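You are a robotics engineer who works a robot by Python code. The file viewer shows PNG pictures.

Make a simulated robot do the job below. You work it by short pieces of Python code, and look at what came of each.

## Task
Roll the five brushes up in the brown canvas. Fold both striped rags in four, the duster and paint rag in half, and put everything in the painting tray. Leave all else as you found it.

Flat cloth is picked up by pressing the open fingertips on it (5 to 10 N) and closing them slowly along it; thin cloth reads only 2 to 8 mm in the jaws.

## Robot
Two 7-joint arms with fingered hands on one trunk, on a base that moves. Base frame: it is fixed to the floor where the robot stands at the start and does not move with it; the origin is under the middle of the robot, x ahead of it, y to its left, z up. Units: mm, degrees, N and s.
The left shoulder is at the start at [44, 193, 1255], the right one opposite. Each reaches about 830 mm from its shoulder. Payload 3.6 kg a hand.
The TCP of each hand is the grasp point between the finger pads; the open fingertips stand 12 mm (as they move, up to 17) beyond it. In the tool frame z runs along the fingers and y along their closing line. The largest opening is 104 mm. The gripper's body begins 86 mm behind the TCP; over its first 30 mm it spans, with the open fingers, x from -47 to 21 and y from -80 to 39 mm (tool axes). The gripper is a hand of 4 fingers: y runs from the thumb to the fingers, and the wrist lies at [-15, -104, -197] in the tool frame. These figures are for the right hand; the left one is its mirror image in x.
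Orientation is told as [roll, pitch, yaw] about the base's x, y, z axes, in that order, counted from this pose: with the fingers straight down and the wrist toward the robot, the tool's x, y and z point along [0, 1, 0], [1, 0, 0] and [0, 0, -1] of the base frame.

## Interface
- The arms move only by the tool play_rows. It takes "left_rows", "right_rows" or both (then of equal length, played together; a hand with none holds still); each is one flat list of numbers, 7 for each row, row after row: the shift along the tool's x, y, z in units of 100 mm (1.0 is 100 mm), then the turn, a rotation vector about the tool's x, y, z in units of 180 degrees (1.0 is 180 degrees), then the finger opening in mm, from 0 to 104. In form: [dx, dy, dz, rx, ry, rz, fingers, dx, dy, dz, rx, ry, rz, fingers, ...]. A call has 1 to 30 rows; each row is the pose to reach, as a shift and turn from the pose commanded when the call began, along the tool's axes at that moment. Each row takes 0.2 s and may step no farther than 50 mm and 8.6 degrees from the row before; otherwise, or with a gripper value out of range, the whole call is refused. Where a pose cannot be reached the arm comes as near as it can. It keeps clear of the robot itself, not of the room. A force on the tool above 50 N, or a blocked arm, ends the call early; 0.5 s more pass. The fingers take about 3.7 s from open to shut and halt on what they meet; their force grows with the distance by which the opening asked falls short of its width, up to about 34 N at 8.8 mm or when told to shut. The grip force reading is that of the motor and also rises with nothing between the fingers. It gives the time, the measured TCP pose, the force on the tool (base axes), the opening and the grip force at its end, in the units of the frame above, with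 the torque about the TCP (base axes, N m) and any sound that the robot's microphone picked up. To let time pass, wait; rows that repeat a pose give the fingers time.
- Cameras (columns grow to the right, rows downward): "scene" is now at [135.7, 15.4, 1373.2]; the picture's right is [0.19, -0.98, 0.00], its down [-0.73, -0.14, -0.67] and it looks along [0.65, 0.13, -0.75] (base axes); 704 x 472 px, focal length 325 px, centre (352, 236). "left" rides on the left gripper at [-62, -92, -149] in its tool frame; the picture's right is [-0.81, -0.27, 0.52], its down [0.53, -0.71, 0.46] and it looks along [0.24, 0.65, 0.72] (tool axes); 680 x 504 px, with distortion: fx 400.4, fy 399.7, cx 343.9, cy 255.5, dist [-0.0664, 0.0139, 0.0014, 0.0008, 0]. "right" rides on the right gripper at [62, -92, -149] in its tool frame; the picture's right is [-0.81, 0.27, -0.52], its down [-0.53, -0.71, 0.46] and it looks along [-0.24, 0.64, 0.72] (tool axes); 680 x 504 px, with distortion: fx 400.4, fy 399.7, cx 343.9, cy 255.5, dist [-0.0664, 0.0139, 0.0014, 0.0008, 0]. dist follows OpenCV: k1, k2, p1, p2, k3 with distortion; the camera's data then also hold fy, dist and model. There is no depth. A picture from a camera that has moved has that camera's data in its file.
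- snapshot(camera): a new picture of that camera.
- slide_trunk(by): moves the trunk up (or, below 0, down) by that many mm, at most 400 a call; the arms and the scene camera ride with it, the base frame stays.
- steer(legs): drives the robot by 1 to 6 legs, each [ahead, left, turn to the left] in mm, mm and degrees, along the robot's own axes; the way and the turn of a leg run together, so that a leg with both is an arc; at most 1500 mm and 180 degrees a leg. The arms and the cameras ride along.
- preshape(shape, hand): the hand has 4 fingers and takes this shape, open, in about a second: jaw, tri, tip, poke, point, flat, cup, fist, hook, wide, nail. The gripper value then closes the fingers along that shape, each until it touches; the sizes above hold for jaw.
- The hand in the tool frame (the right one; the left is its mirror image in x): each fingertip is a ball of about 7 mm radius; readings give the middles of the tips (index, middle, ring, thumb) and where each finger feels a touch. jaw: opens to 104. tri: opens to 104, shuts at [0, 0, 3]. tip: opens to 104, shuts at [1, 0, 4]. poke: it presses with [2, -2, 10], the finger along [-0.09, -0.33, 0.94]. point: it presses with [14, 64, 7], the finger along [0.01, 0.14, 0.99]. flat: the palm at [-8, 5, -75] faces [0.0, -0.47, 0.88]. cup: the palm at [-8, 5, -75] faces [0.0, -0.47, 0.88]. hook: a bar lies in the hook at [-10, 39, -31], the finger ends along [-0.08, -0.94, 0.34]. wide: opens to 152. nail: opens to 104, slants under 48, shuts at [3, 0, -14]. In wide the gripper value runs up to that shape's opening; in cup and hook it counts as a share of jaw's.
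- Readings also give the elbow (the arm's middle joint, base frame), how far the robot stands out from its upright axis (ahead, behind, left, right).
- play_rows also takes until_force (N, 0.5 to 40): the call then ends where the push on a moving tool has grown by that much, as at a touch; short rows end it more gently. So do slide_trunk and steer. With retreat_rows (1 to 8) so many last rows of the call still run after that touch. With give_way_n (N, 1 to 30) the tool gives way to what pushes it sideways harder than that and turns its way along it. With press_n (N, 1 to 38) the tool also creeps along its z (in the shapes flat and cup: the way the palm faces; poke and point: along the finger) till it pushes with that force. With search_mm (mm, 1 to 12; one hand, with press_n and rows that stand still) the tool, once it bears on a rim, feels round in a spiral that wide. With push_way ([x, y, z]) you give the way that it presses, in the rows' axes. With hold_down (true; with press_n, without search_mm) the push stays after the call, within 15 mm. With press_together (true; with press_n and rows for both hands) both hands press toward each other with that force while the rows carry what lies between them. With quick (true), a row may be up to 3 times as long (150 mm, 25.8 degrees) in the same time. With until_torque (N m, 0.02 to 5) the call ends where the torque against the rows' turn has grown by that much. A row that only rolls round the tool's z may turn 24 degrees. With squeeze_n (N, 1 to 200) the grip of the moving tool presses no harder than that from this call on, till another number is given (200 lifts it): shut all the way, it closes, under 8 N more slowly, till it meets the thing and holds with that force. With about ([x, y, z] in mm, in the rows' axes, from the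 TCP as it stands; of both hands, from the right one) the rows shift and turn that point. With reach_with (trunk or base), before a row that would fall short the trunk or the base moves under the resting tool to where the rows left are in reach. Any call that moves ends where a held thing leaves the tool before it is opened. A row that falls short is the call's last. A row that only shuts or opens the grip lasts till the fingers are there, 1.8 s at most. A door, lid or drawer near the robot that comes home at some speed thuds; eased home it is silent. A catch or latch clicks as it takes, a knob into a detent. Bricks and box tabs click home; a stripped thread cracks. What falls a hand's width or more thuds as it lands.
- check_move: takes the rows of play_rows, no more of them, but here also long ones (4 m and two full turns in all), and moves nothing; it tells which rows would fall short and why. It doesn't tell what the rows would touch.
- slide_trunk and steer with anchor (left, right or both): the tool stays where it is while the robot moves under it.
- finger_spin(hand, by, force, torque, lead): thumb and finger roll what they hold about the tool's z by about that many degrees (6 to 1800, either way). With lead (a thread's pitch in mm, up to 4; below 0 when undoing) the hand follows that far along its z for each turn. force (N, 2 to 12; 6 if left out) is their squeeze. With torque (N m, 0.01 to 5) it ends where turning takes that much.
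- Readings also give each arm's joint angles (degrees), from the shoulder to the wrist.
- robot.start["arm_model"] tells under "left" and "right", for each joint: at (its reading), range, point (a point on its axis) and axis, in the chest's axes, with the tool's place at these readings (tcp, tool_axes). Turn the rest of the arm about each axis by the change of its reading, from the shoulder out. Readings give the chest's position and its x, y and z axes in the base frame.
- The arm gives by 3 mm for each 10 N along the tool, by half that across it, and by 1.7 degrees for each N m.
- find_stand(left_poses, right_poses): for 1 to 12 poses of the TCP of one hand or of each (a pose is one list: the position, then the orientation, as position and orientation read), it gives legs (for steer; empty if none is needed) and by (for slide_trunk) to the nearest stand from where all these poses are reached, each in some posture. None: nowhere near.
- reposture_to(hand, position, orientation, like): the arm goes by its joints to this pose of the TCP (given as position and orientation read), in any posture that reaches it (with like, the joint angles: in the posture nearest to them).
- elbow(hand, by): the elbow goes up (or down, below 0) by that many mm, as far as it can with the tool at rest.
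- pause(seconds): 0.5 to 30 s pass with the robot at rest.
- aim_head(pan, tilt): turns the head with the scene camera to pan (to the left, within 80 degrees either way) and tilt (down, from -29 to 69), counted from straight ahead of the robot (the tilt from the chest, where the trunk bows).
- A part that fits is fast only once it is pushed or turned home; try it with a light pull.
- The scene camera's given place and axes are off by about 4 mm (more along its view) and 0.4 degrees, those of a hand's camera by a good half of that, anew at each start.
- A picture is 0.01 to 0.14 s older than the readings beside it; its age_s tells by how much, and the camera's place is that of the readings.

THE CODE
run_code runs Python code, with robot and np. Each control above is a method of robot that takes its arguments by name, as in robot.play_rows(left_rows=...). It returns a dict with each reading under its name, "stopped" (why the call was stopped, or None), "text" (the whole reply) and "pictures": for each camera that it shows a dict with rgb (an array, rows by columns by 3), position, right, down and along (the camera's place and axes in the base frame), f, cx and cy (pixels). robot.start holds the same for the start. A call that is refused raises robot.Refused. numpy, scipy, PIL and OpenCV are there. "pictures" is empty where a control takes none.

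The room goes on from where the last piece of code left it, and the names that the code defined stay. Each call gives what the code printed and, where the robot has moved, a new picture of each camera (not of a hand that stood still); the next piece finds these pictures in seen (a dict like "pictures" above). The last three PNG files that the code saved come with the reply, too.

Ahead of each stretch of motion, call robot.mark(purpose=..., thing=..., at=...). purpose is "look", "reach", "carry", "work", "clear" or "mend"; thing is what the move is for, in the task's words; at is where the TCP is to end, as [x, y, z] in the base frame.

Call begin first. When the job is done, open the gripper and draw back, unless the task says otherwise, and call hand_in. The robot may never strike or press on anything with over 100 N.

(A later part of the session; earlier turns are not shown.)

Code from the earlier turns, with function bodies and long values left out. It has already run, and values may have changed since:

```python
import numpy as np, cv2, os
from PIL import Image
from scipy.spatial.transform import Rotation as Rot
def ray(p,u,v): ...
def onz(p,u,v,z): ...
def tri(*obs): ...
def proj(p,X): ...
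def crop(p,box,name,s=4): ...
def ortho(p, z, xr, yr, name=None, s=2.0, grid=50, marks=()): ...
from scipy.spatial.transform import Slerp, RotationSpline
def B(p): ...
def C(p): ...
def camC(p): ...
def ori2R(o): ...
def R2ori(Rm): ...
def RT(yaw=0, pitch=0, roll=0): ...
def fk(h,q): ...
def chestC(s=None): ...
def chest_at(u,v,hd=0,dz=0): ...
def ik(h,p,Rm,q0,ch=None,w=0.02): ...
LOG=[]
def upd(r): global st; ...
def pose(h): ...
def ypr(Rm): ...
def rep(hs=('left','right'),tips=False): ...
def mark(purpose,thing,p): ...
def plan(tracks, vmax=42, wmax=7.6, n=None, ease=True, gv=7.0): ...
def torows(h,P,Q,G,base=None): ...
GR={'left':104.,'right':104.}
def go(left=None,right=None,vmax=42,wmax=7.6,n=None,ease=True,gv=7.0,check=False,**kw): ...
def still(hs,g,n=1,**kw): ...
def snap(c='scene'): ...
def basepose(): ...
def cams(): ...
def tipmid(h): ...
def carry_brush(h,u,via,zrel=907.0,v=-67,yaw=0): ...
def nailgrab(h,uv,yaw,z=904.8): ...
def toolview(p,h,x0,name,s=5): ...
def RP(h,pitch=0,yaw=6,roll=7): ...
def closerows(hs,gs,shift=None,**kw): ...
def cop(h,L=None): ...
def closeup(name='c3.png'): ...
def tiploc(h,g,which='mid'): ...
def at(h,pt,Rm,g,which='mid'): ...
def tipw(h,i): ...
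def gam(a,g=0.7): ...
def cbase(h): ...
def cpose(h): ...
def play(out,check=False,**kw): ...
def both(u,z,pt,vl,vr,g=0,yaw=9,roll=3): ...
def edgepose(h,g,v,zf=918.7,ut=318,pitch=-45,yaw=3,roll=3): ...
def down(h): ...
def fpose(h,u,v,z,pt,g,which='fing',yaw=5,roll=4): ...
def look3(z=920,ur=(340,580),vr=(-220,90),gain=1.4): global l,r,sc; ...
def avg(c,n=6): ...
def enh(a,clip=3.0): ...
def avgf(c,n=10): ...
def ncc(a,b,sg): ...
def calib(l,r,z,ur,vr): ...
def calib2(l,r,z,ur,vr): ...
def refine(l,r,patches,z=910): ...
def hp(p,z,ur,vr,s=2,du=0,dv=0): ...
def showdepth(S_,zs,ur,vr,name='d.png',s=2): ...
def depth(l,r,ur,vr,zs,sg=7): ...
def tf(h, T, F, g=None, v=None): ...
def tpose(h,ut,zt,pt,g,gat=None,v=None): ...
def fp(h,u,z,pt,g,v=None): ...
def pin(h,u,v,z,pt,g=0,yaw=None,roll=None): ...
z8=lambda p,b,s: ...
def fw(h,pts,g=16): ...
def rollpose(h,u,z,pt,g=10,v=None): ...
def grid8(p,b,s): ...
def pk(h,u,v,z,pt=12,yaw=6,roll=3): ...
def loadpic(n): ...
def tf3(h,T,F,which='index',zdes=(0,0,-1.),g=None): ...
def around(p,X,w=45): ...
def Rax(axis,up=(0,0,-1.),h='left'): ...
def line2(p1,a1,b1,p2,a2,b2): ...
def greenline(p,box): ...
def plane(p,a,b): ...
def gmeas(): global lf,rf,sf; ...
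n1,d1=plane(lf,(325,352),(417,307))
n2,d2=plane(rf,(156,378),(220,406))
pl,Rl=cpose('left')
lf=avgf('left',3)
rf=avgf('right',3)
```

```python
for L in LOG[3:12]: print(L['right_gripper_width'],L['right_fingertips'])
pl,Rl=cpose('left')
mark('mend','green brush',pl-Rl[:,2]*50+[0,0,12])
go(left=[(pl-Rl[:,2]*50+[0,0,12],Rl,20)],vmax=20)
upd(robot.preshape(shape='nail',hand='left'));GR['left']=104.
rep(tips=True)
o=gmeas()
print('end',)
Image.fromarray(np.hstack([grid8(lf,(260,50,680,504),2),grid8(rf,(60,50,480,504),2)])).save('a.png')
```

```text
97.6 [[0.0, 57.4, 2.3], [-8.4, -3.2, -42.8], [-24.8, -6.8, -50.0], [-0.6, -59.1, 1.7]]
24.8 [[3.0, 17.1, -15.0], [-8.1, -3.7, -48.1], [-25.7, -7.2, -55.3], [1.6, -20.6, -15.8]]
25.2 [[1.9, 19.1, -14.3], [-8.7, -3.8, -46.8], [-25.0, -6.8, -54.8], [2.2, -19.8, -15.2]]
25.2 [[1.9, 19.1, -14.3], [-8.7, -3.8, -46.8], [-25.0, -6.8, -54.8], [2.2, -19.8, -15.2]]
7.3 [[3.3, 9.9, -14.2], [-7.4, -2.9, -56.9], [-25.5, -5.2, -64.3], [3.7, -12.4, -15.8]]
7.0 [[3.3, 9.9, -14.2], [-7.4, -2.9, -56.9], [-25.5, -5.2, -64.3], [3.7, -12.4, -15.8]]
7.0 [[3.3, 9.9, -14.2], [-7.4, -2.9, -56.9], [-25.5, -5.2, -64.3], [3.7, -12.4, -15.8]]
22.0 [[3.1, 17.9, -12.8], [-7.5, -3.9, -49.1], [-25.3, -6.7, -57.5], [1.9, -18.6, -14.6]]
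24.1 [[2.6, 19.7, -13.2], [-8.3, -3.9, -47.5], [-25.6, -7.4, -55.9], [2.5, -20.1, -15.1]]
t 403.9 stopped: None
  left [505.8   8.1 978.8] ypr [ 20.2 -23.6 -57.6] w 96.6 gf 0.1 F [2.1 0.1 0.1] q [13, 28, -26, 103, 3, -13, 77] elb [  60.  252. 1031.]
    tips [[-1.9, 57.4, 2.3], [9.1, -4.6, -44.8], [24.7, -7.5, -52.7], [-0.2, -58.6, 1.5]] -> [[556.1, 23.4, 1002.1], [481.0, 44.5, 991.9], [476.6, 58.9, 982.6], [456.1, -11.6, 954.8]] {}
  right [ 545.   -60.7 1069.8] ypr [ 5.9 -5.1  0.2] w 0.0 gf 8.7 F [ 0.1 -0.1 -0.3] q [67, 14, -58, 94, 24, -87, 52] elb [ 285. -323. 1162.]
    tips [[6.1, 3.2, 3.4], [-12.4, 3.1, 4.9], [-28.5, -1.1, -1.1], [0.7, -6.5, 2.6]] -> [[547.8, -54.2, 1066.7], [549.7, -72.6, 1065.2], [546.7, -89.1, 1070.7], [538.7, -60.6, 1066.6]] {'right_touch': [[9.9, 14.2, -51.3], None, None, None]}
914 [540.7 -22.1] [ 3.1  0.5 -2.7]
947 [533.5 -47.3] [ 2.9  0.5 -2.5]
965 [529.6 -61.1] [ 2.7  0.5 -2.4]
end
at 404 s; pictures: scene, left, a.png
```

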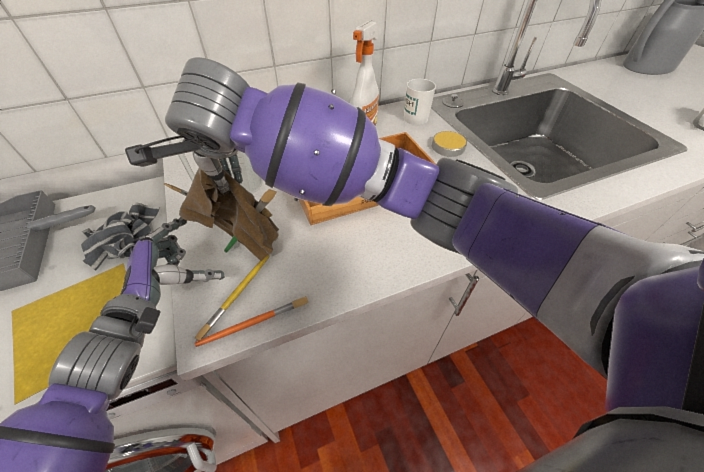

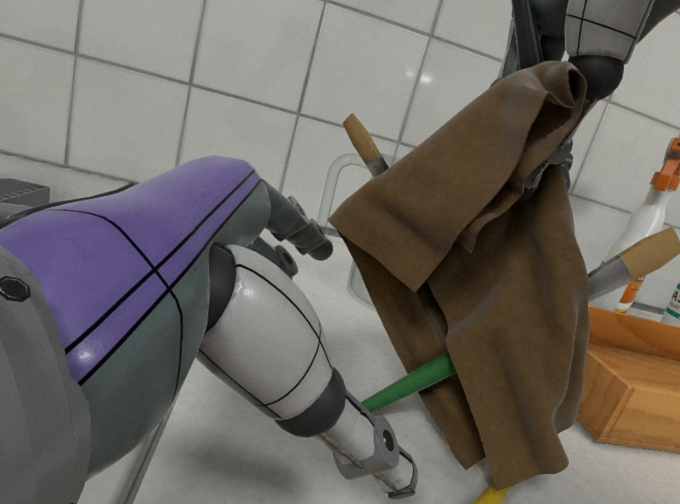

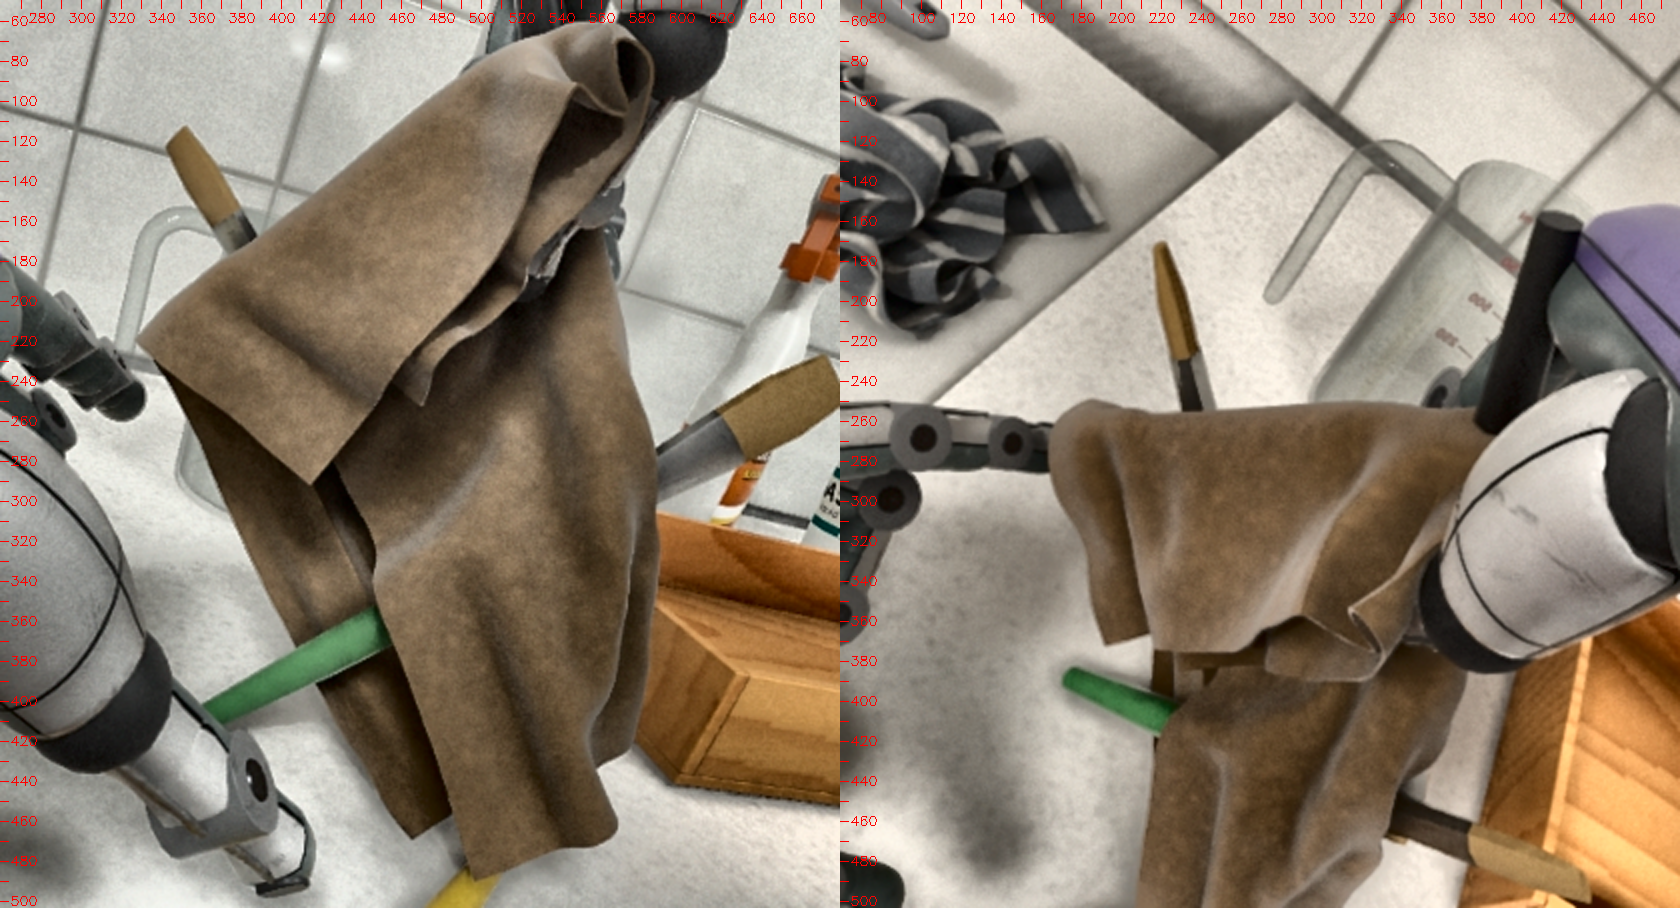

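```python
def gpt(x0=None):
    global lf,rf
    lf=avgf('left',2);rf=avgf('right',2)
    a,b=greenline(lf,(280,250,490,430));c,d=greenline(rf,(100,300,280,470))
    n1,d1=plane(lf,a,b);n2,d2=plane(rf,c+[2.3,3.6],d+[2.3,3.6])
    dr=np.cross(n1,n2);dr/=np.linalg.norm(dr)*np.sign(dr[2])
    X=np.linalg.solve(np.array([n1,n2,[0,0,1.]]),[d1,d2,913.5]);return X,dr
X,dr=gpt();print(X,dr,onz(rf,173+2.3,389+3.6,913.5))
G_=X+dr*34
Rm=Rax(-dr,up=(0.50,-0.62,-0.58));P_=G_-Rm@np.array([-3,-1,-13.5]);zt=Rm[:,2];print(ypr(Rm),P_)
mark('mend','green brush',P_)
go(left=[(P_-zt*35+[0,0,6],Rm,40),(P_-zt*12,Rm,28),(P_,Rm,26)],vmax=16,gv=7)
rep(['left'],tips=True)
X,dr=gpt();pl,Rl=pose('left');q=X+dr*((Rl[:,0]@(pl-X)-3)/(Rl[:,0]@dr));print(X,dr,(Rl.T@(q-pl)).round(1))
Image.fromarray(np.hstack([grid8(lf,(220,200,480,420),3.4),grid8(rf,(60,284,320,504),3.4)])).save('a.png')
```

```text
[540.54078606 -27.01807912 913.5       ] [-0.16277058 -0.59650174  0.78593347] [538.88079784 -21.45657042 913.5       ]
[ 19.7 -24.3 -59.6] [542.92605407 -55.21071484 932.04011294]
t 411.3 stopped: None
  left [542.6 -54.9 931.6] ypr [ 19.8 -24.2 -59.3] w 27.3 gf 0.0 F [ 2.   0.3 -0.1] q [19, 15, -29, 83, -2, -4, 72] elb [  97.  181. 1014.]
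    tips [[-1.5, 18.9, -13.9], [9.4, -3.9, -48.3], [24.7, -7.4, -56.6], [-2.1, -22.3, -14.4]] -> [[551.8, -39.7, 947.0], [517.2, -14.8, 945.1], [512.5, -0.6, 935.6], [516.1, -52.4, 930.8]] {}
  extra {"left joints allow a turn about the tool's z of": [290.0, -50.0]}
[539.18397497 -26.70222211 913.5       ] [-0.13383831 -0.57990887  0.80361247] [ -3.   -0.5 -14.4]
at 412 s; pictures: scene, left, a.png
```

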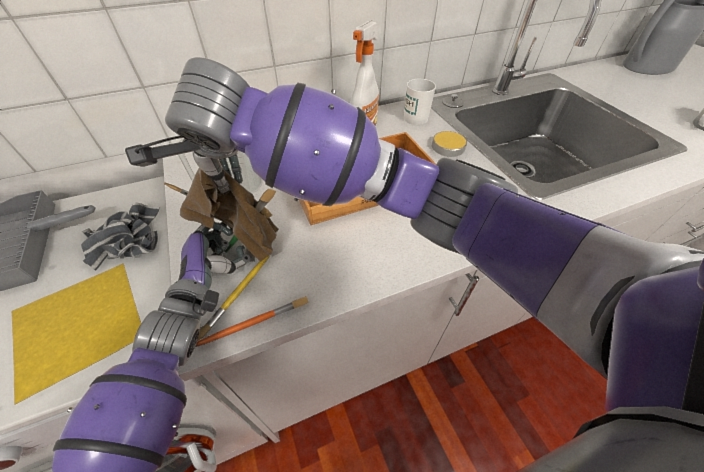

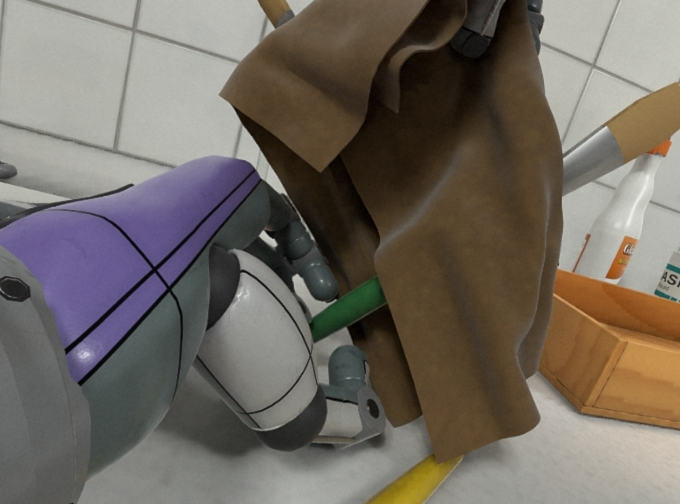

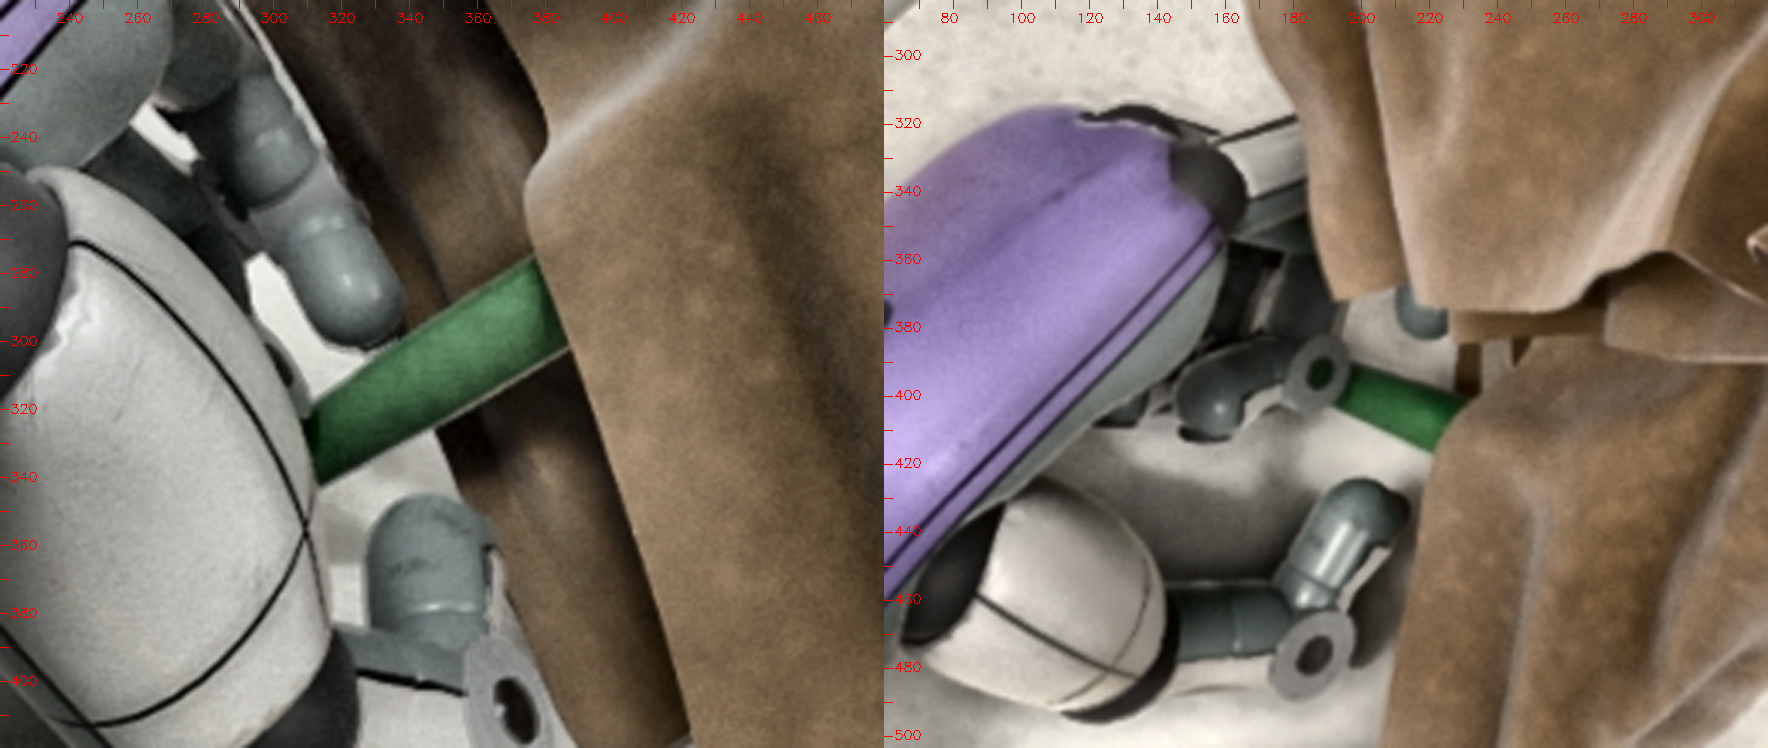

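```python
pl,Rl=cpose('left')
go(left=[(pl-Rl[:,2]*2+Rl[:,1]*1,Rl,20)],gv=5)
still('left',0,4,squeeze_n=8)
rep(tips=True)
lf=avgf('left',2);rf=avgf('right',2)
Image.fromarray(np.hstack([grid8(lf,(220,200,480,420),3.4),grid8(rf,(60,284,320,504),3.4)])).save('a.png')
```

```text
t 418.3 stopped: None
  left [543.4 -53.1 932.5] ypr [ 19.8 -24.2 -59.3] w 4.5 gf 8.2 F [1.8 0.3 0.3] q [20, 15, -29, 83, -1, -4, 72] elb [  97.  183. 1015.]
    tips [[-3.8, 8.0, -12.9], [9.1, -4.1, -56.6], [24.5, -6.3, -64.6], [-1.6, -11.8, -14.9]] -> [[543.3, -43.4, 944.8], [513.7, -7.1, 950.0], [510.3, 7.3, 940.8], [525.7, -46.7, 935.9]] {'left_touch': [[-4.4, 3.7, -12.9], None, None, [-2.9, -6.6, -15.9]]}
  right [ 545.   -60.7 1069.8] ypr [ 5.9 -5.   0.2] w 0.0 gf 9.0 F [-0.3  0.1 -0.4] q [67, 14, -58, 94, 24, -87, 52] elb [ 285. -323. 1162.]
    tips [[6.1, 3.2, 3.4], [-12.4, 3.1, 4.9], [-28.5, -1.1, -1.1], [0.7, -6.5, 2.6]] -> [[547.8, -54.2, 1066.7], [549.7, -72.6, 1065.1], [546.7, -89.1, 1070.7], [538.7, -60.6, 1066.6]] {'right_touch': [[10.4, 14.0, -51.1], None, None, None]}
  extra {'left_mean force': [1.79, 0.92, 0.12], 'right_mean force': [-0.18, -0.06, -0.39], "left joints allow a turn about the tool's z of": [290.0, -50.0]}
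at 419 s; pictures: scene, left, a.png
```

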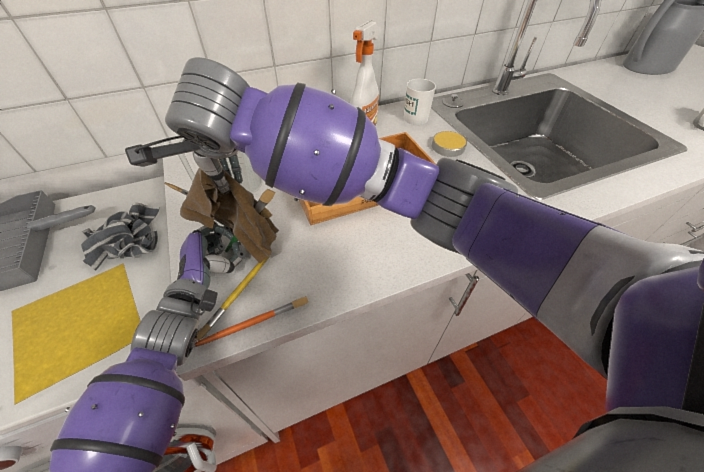

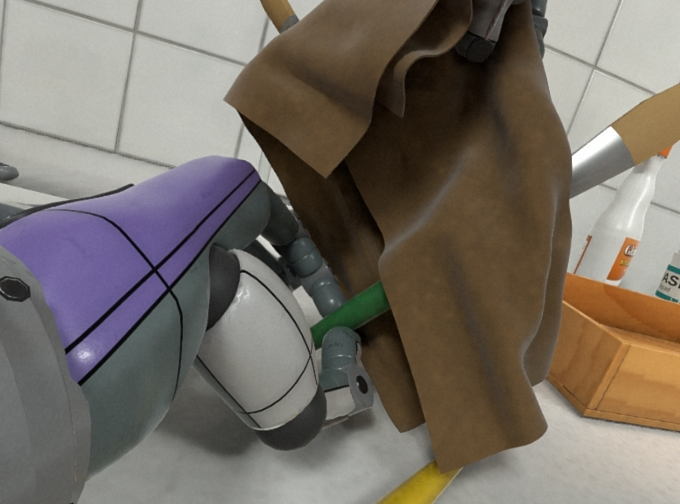

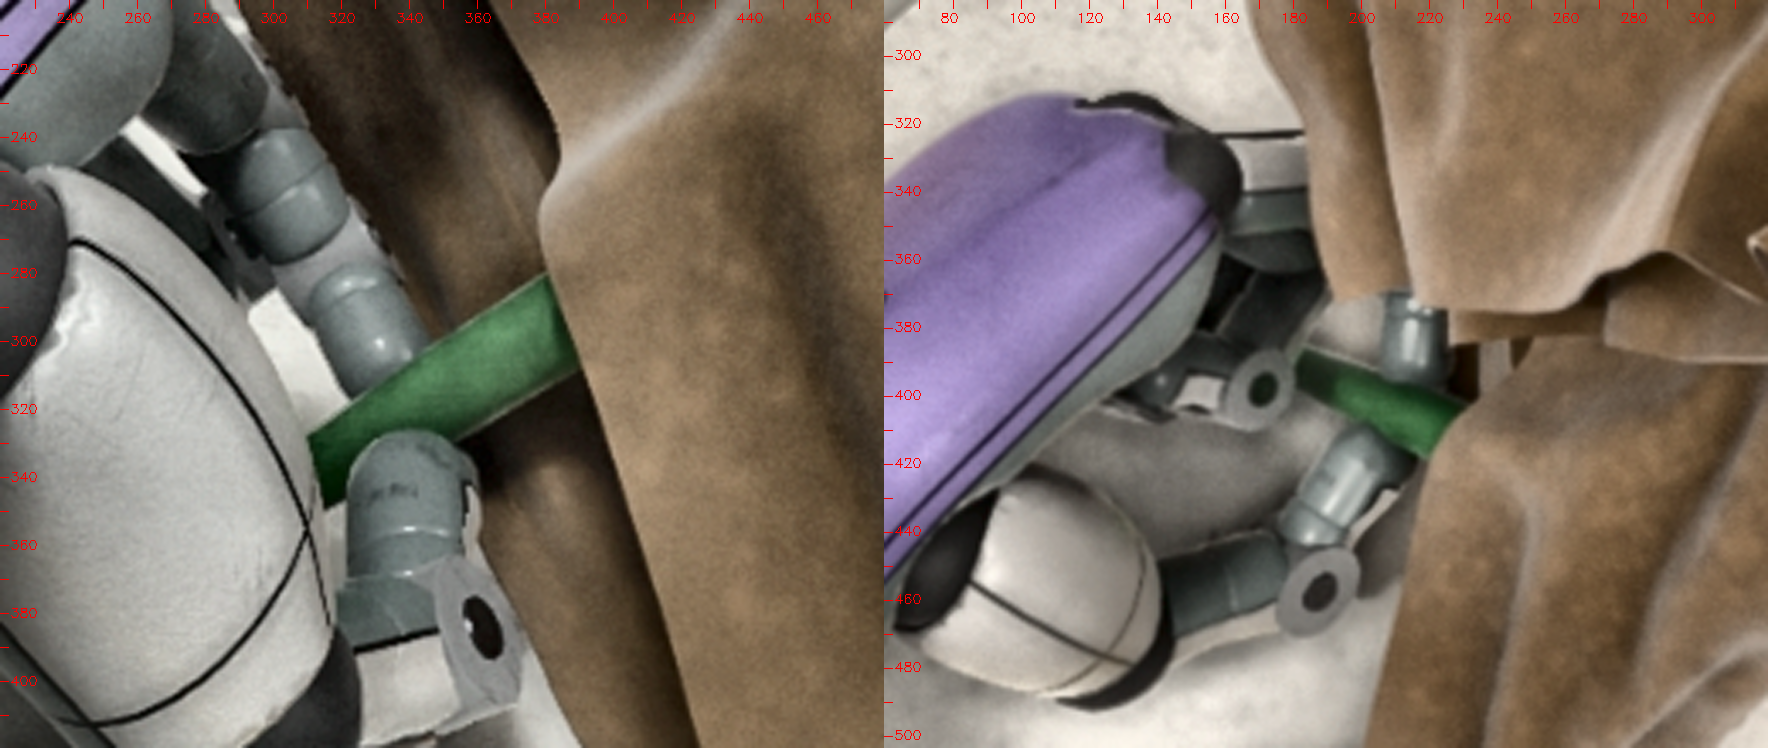

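```python
pr,Rr=cpose('right');dd=np.array([-0.1,-0.45,0.89]);dd/=np.linalg.norm(dd)
mark('mend','brown canvas',pr+dd*55)
go(right=[(pr+dd*55,Rr,0)],vmax=5,until_force=5)
rep(tips=True)
lf=avgf('left',2);rf=avgf('right',2)
Image.fromarray(np.hstack([grid8(lf,(260,0,680,454),2),grid8(rf,(60,50,480,504),2)])).save('a.png')
```

```text
t 422.3 stopped: None
  left [543.5 -53.1 932.4] ypr [ 19.8 -24.2 -59.3] w 4.5 gf 8.2 F [2.1 0.3 0.2] q [20, 15, -29, 83, -1, -4, 72] elb [  97.  183. 1015.]
    tips [[-3.8, 8.0, -12.9], [9.5, -1.7, -59.2], [25.4, -3.7, -65.8], [-1.6, -11.8, -14.9]] -> [[543.4, -43.4, 944.7], [514.6, -4.3, 951.8], [512.2, 9.5, 941.6], [525.8, -46.8, 935.8]] {'left_touch': [[-3.7, 3.6, -13.2], None, None, [-2.9, -7.1, -16.4]]}
  right [ 539.3  -85.  1118.8] ypr [ 5.9 -5.1  0.2] w 0.0 gf 9.5 F [-0.1  0.3 -0.6] q [70, 17, -53, 99, 29, -93, 50] elb [ 292. -340. 1180.]
    tips [[6.1, 3.2, 3.4], [-12.4, 3.1, 4.9], [-28.5, -1.1, -1.1], [0.7, -6.5, 2.6]] -> [[542.1, -78.5, 1115.7], [544.1, -96.9, 1114.2], [541.0, -113.5, 1119.7], [533.0, -84.9, 1115.6]] {'right_touch': [[10.5, 13.5, -51.1], None, None, None]}
  extra {"right joints allow a turn about the tool's z of": [110.0, -120.0]}
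at 423 s; pictures: scene, right, a.png
```

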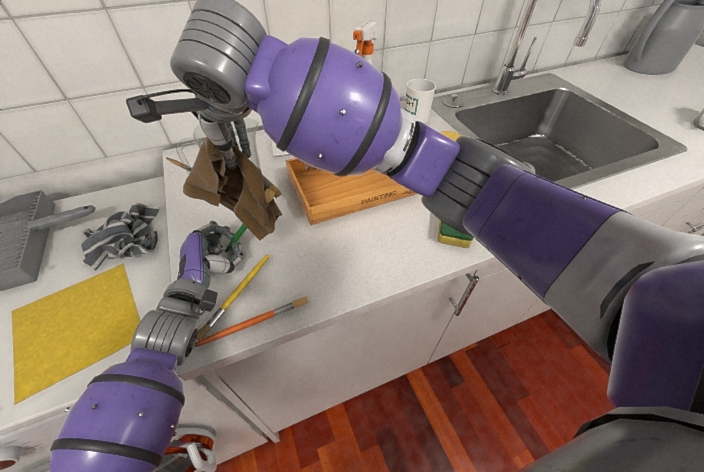

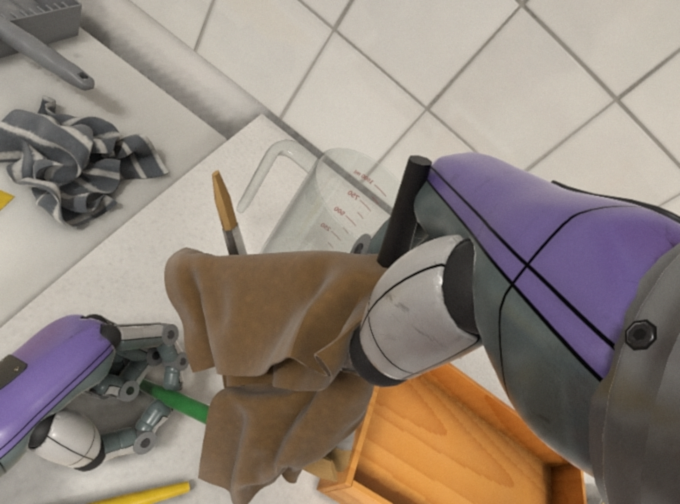

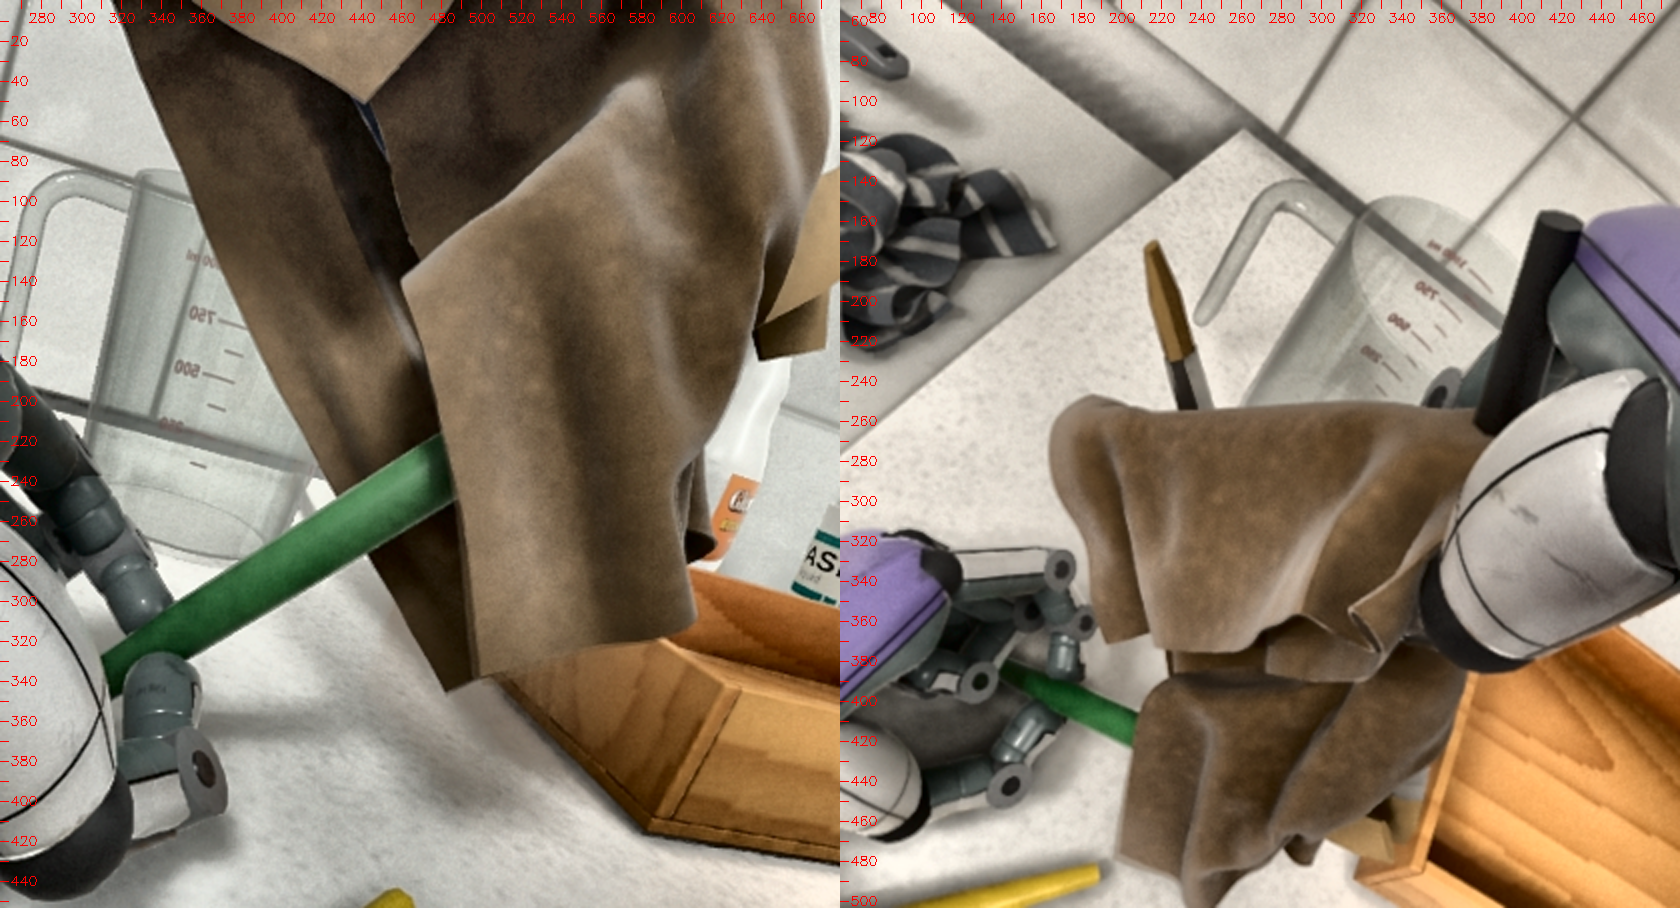

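```python
pr,Rr=cpose('right');dd=np.array([0.1,-0.25,0.96]);dd/=np.linalg.norm(dd)
mark('mend','brown canvas',pr+dd*55)
go(right=[(pr+dd*55,Rr,0)],vmax=9)
rep(tips=False)
lf=avgf('left',2);rf=avgf('right',2);sf=avgf('scene',2)
Image.fromarray(np.hstack([grid8(lf,(260,0,680,454),2),grid8(rf,(60,50,480,504),2)])).save('a.png')
```

```text
t 425.2 stopped: None
  left [543.5 -53.1 932.6] ypr [ 19.8 -24.2 -59.3] w 4.5 gf 7.7 F [2.2 0.6 0.8] q [20, 15, -29, 83, -1, -4, 72] elb [  97.  183. 1015.]
  right [ 544.6  -99.1 1171.6] ypr [ 5.9 -5.   0.3] w 0.0 gf 9.0 F [-0.2  0.1 -0.6] q [75, 17, -50, 98, 33, -98, 47] elb [ 302. -341. 1208.]
  extra {"right joints allow a turn about the tool's z of": [110.0, -120.0]}
at 426 s; pictures: scene, right, a.png
```

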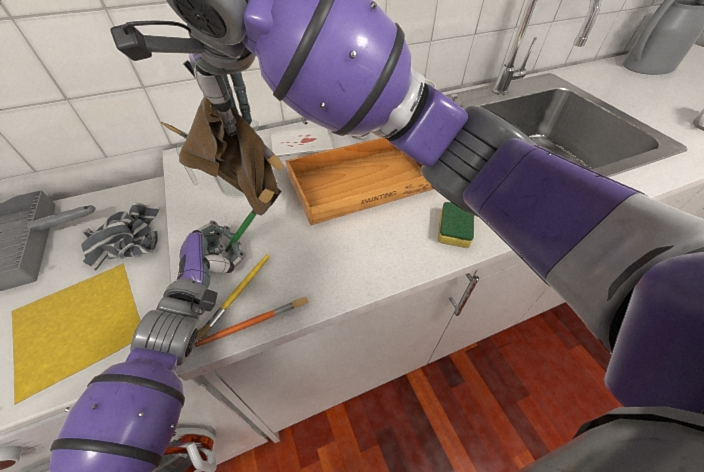

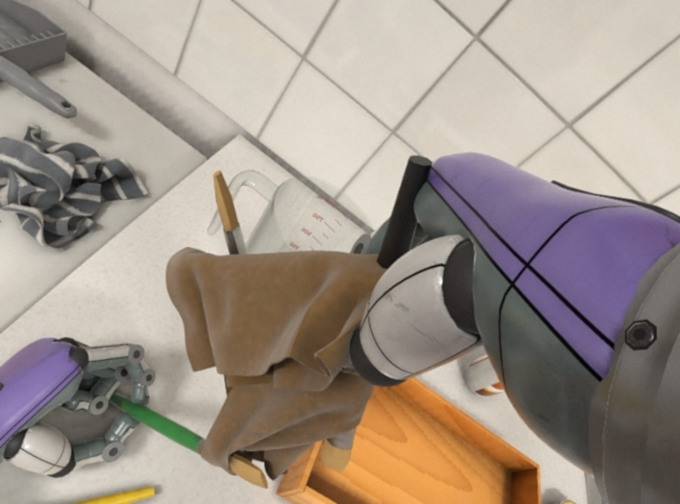

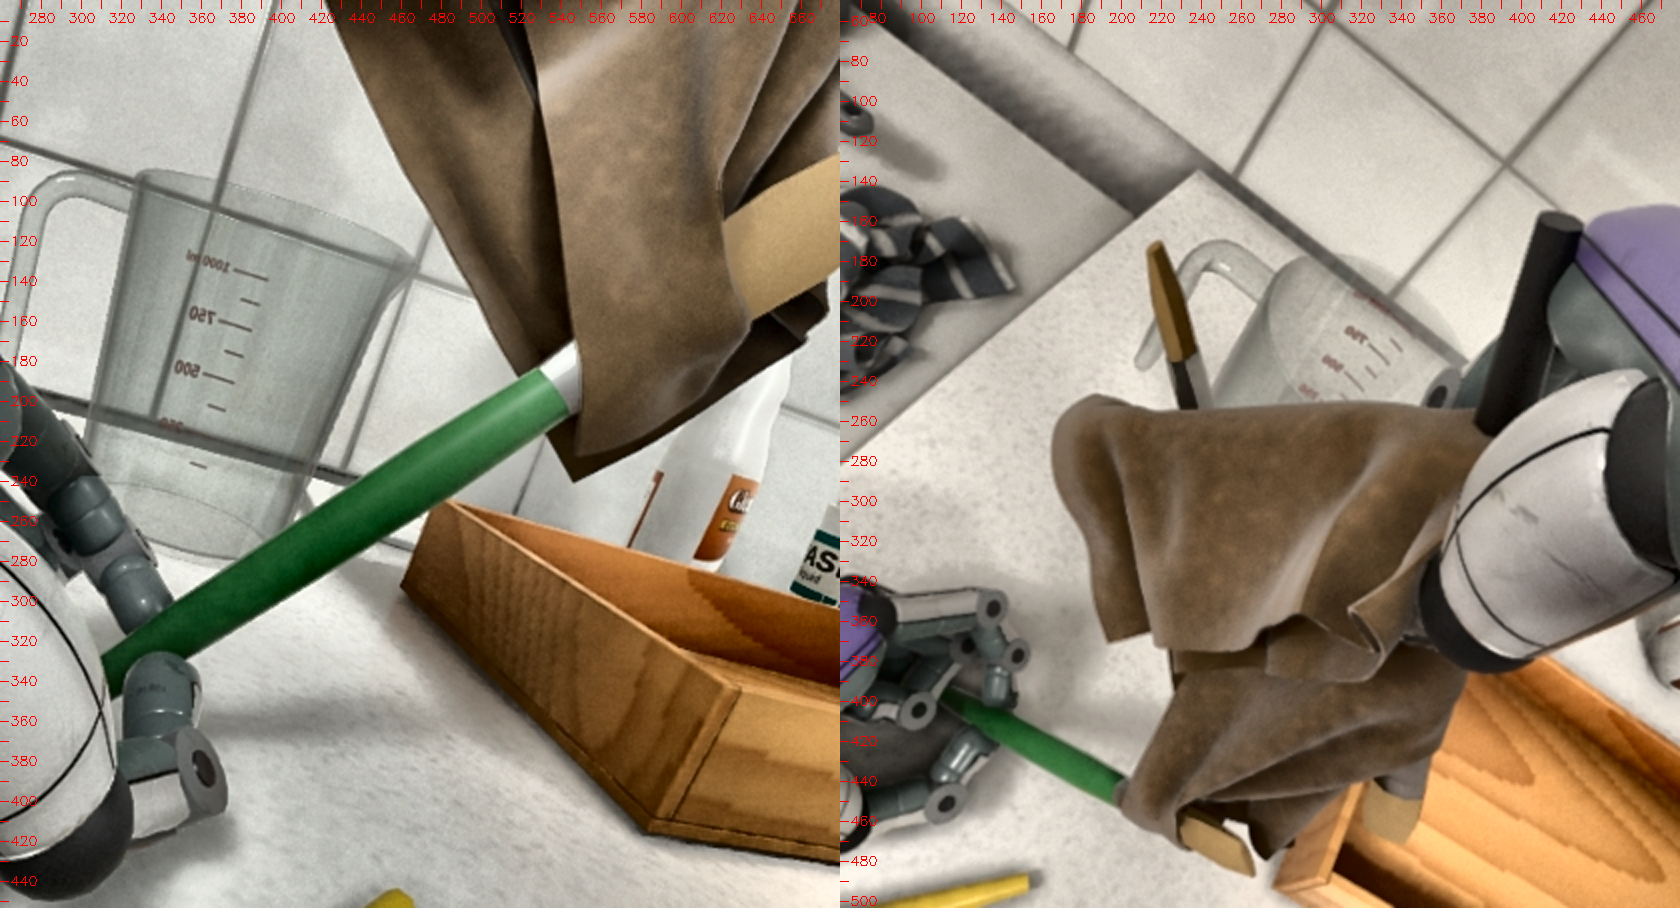

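```python
pl,Rl=cpose('left');pr,Rr=cpose('right')
Rf=RT(0,-8,0)
def nailp(h,u,v,z,Rm,g): return (np.array([u,v,z])-Rm@np.array([3 if h=='right' else -3,-1,-14.]),Rm,g)
Rmid=Slerp([0,1],Rot.from_matrix([Rl,Rf]))([0.3,0.7]).as_matrix()
Lw=[nailp('left',545,-32,950,Rmid[0],0),nailp('left',590,-5,950,Rmid[1],0),nailp('left',626,11,928,Rf,0)]
Rw=[((535,-140,1185),Rr,0),((505,-200,1170),RT(3,-5,0),0),((490,-230,1160),RT(0,-5,0),0)]
mark('mend','green brush',Lw[-1][0])
r_=go(left=Lw,right=Rw,check=True)
go(left=Lw,right=Rw,vmax=16,wmax=6)
rep(tips=False)
lf=avgf('left',2);rf=avgf('right',2);sf=avgf('scene',2)
```

```text
10 rows; every row is in reach
left fingertips at the last pose, as now bent (base frame): [[602.0, 202.0, 928.0], [582.0, 210.0, 973.0], [574.0, 225.0, 979.0], [582.0, 198.0, 928.0]]
right fingertips at the last pose, as now bent (base frame): [[538.0, -63.0, 1156.0], [544.0, -81.0, 1155.0], [545.0, -97.0, 1161.0], [531.0, -72.0, 1157.0]]
t 429.5 stopped: None
  left [628.8  13.9 914.2] ypr [-0.2 -8.1 -0.4] w 4.5 gf 8.0 F [ 0.3 -0.5  0.1] q [57, 17, -55, 65, 16, -54, 46] elb [ 253.  183. 1119.]
  right [ 490.4 -230.4 1160. ] ypr [ 0.2 -4.7 -0.1] w 0.0 gf 8.8 F [-0.2 -0.3 -0.4] q [65, 39, -40, 118, 40, -101, 49] elb [ 242. -450. 1188.]
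  extra {"left joints allow a turn about the tool's z of": [60.0, -60.0], "right joints allow a turn about the tool's z of": [120.0, -210.0]}
at 430 s; pictures: scene, right, left
```

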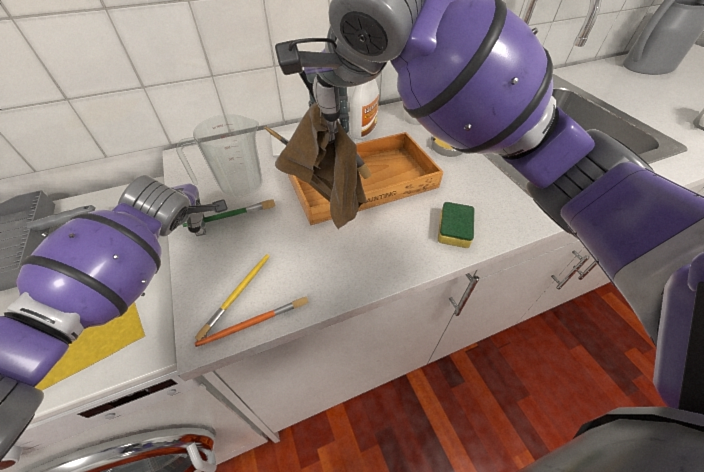

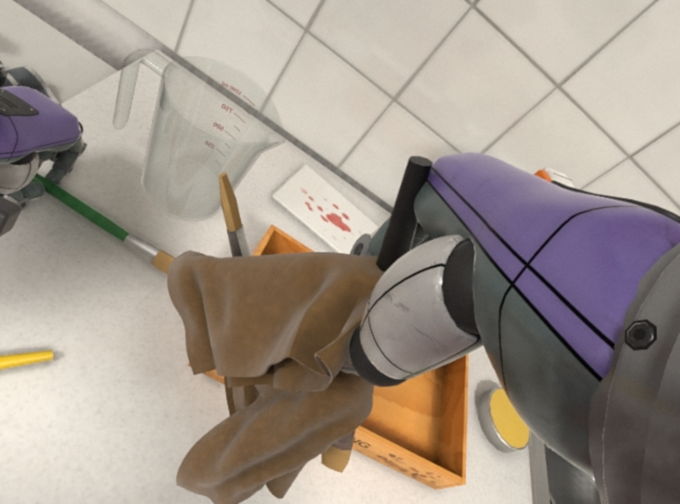

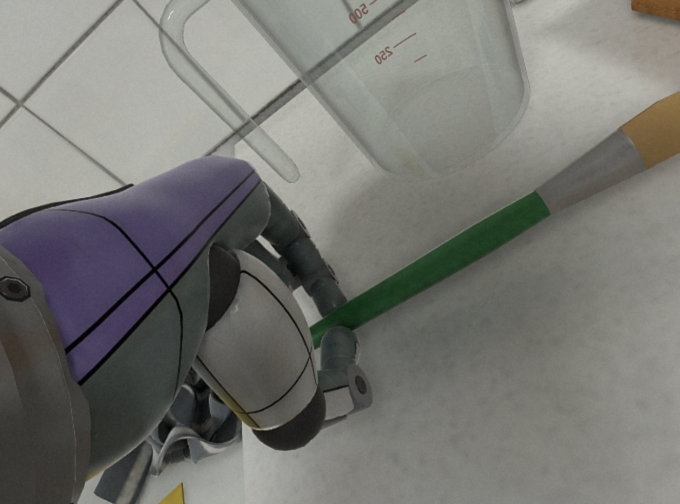

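```python
mark('mend','green brush',nailp('left',626,11,917,Rf,0)[0])
go(left=[nailp('left',626,11,916.5,Rf,0)],vmax=5,until_force=2)
bt=tri((rf,224,174),(sf,265,128));bf=tri((rf,236,229),(sf,279,138));print(bt,bf)
pl,Rl=cpose('left')
Rb=RP('left',-5,15,20)
Gb=bt[0]+np.array([-3,0,0])
go(left=[(pl,Rl,22)],gv=11,ease=False)
still('left',None,1)
mark('mend','blue brush',Gb)
go(left=[(pl+[-3,0,35],Rl,26),nailp('left',575,-20,1060,RP('left',-6,8,10),30),nailp('left',Gb[0],Gb[1]+45,Gb[2]+30,Rb,32)],vmax=34)
rep(tips=True)
lf=avgf('left',2);rf=avgf('right',2)
Image.fromarray(np.hstack([grid8(lf,(280,200,680,504),2.3),grid8(rf,(40,40,440,344),2.3)])).save('a.png')
```

```text
STOPPED stopped in row 4 (left hand): the force on the tool changed by as much as was asked; the commanded pose now lies on the row's line, as far along as the tool got
(array([ 533.2, -147.8, 1161.8]), [0.7, 0.7]) (array([ 521.8, -165.3, 1146.9]), [1.2, 1.2])
t 437.2 stopped: None
  left [ 532.5 -105.6 1178.7] ypr [-14.9  -4.6 -18.5] w 31.8 gf 0.0 F [ 0.6 -0.4  0.4] q [71, 17, -43, 97, 46, -85, 44] elb [ 292.  188. 1187.]
    tips [[-2.5, 23.0, -14.4], [9.3, -3.8, -46.9], [25.0, -6.3, -56.5], [-2.3, -24.1, -15.0]] -> [[554.1, -109.1, 1194.9], [531.7, -80.9, 1219.8], [533.6, -62.8, 1223.7], [508.8, -96.6, 1191.7]] {}
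  right [ 490.5 -230.3 1160. ] ypr [ 0.2 -4.7 -0.1] w 0.0 gf 8.8 F [-0.1 -0.2 -0.1] q [65, 39, -40, 118, 40, -101, 49] elb [ 242. -450. 1189.]
    tips [[6.1, 3.2, 3.4], [-12.4, 3.1, 4.9], [-26.9, -2.0, -0.5], [0.7, -6.5, 2.6]] -> [[493.9, -224.2, 1156.9], [494.0, -242.7, 1155.4], [488.5, -257.2, 1160.4], [484.2, -229.7, 1156.9]] {'right_touch': [[10.8, 14.4, -50.8], None, None, None]}
  extra {"left joints allow a turn about the tool's z of": [110.0, -120.0]}
at 438 s; pictures: scene, left, a.png
```

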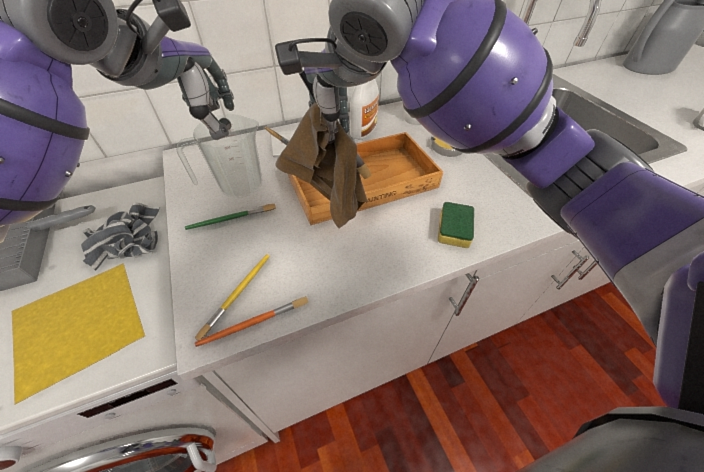

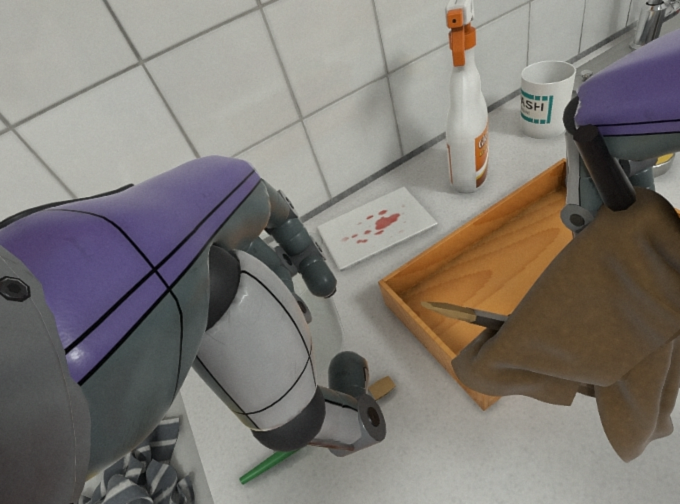

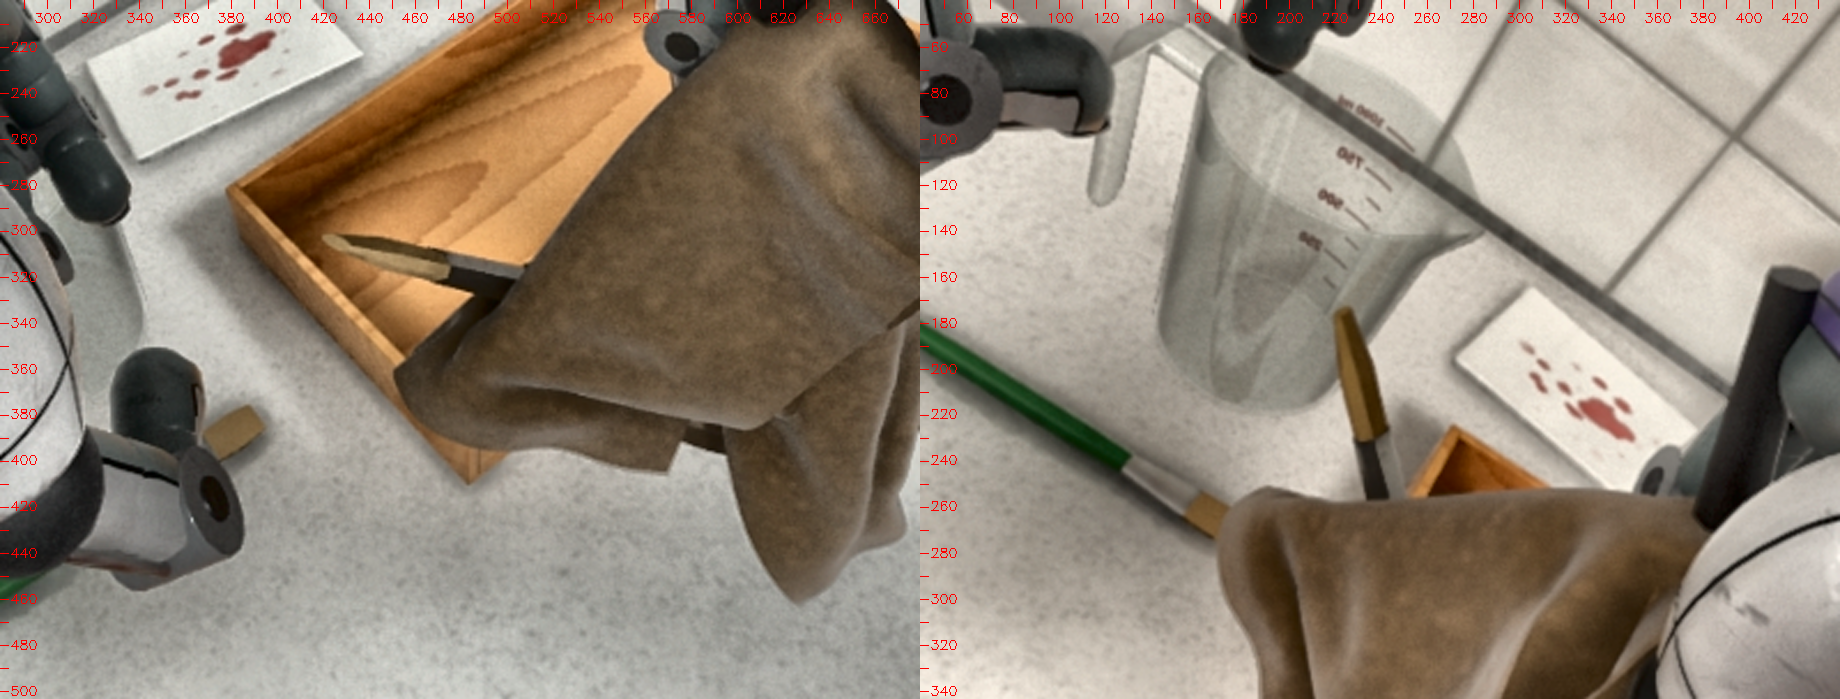

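```python
print(proj(rf,tipw('left',3)),proj(rf,tipw('left',0)))
bt=tri((lf,426,305),(rf,226,178));bf=tri((lf,474,315),(rf,238,232));print(bt,bf)
bd=bt[0]-bf[0];bd/=np.linalg.norm(bd);print(bd)
Gb=bt[0]-bd*15
Rb=RP('left',-14,30,22);print(Rb[:,1],Rb[:,1]@bd)
W=[nailp('left',*(Gb+bd*22+[0,3,3]),Rb,28),nailp('left',*Gb,Rb,26)]
r_=go(left=W,check=True)
go(left=W,vmax=14)
lf=avgf('left',2);rf=avgf('right',2)
still('left',0,4,squeeze_n=8)
rep(tips=True)
lf2=avgf('left',2);rf2=avgf('right',2)
Image.fromarray(np.vstack([np.hstack([grid8(a,(260,240,480,420),3),grid8(b,(120,100,340,280),3)]) for a,b in((lf,rf),(lf2,rf2))])).save('a.png')
```

```text
[[103.44974627  79.22613608]] [[196.43970579  54.19268501]]
(array([ 531.8, -148.3, 1160.7]), [1.3, 1.3]) (array([ 518.3, -167.4, 1147.8]), [1.0, 1.0])
[0.50541242 0.71506498 0.48294965]
[ 0.84030075 -0.5         0.20951051] 0.16834897028682647
5 rows; every row is in reach
left fingertips at the last pose, as now bent (base frame): [[571.0, 4.0, 1158.0], [544.0, 30.0, 1181.0], [544.0, 48.0, 1185.0], [526.0, 14.0, 1149.0]]
t 442.9 stopped: None
  left [ 528.4 -161.6 1139.8] ypr [-30.5 -12.1 -15. ] w 1.0 gf 8.2 F [ 0.4 -0.6  0.1] q [67, 14, -48, 94, 47, -71, 30] elb [ 286.  171. 1166.]
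    tips [[-4.1, 6.6, -13.1], [8.4, -3.8, -57.0], [24.5, -4.7, -65.3], [-2.2, -11.6, -14.7]] -> [[531.2, -163.9, 1154.6], [527.2, -134.4, 1190.7], [534.8, -118.3, 1194.3], [516.8, -152.8, 1151.8]] {'left_touch': [[-1.9, 0.3, -10.1], None, None, [-3.3, -6.0, -12.0]]}
  right [ 490.5 -230.3 1160.1] ypr [ 0.2 -4.7 -0.1] w 0.0 gf 9.4 F [-0.2  0.2 -0.1] q [65, 39, -40, 118, 40, -101, 49] elb [ 241. -449. 1189.]
    tips [[6.1, 3.2, 3.4], [-12.4, 3.1, 4.9], [-26.9, -2.0, -0.5], [0.7, -6.5, 2.6]] -> [[493.9, -224.2, 1157.0], [494.0, -242.7, 1155.5], [488.5, -257.2, 1160.5], [484.2, -229.7, 1157.0]] {'right_touch': [[11.2, 14.2, -51.4], None, None, None]}
  extra {'left_mean force': [0.61, -0.31, 0.22], 'right_mean force': [-0.1, -0.02, -0.16], "left joints allow a turn about the tool's z of": [90.0, -130.0]}
at 444 s; pictures: scene, left, a.png
```

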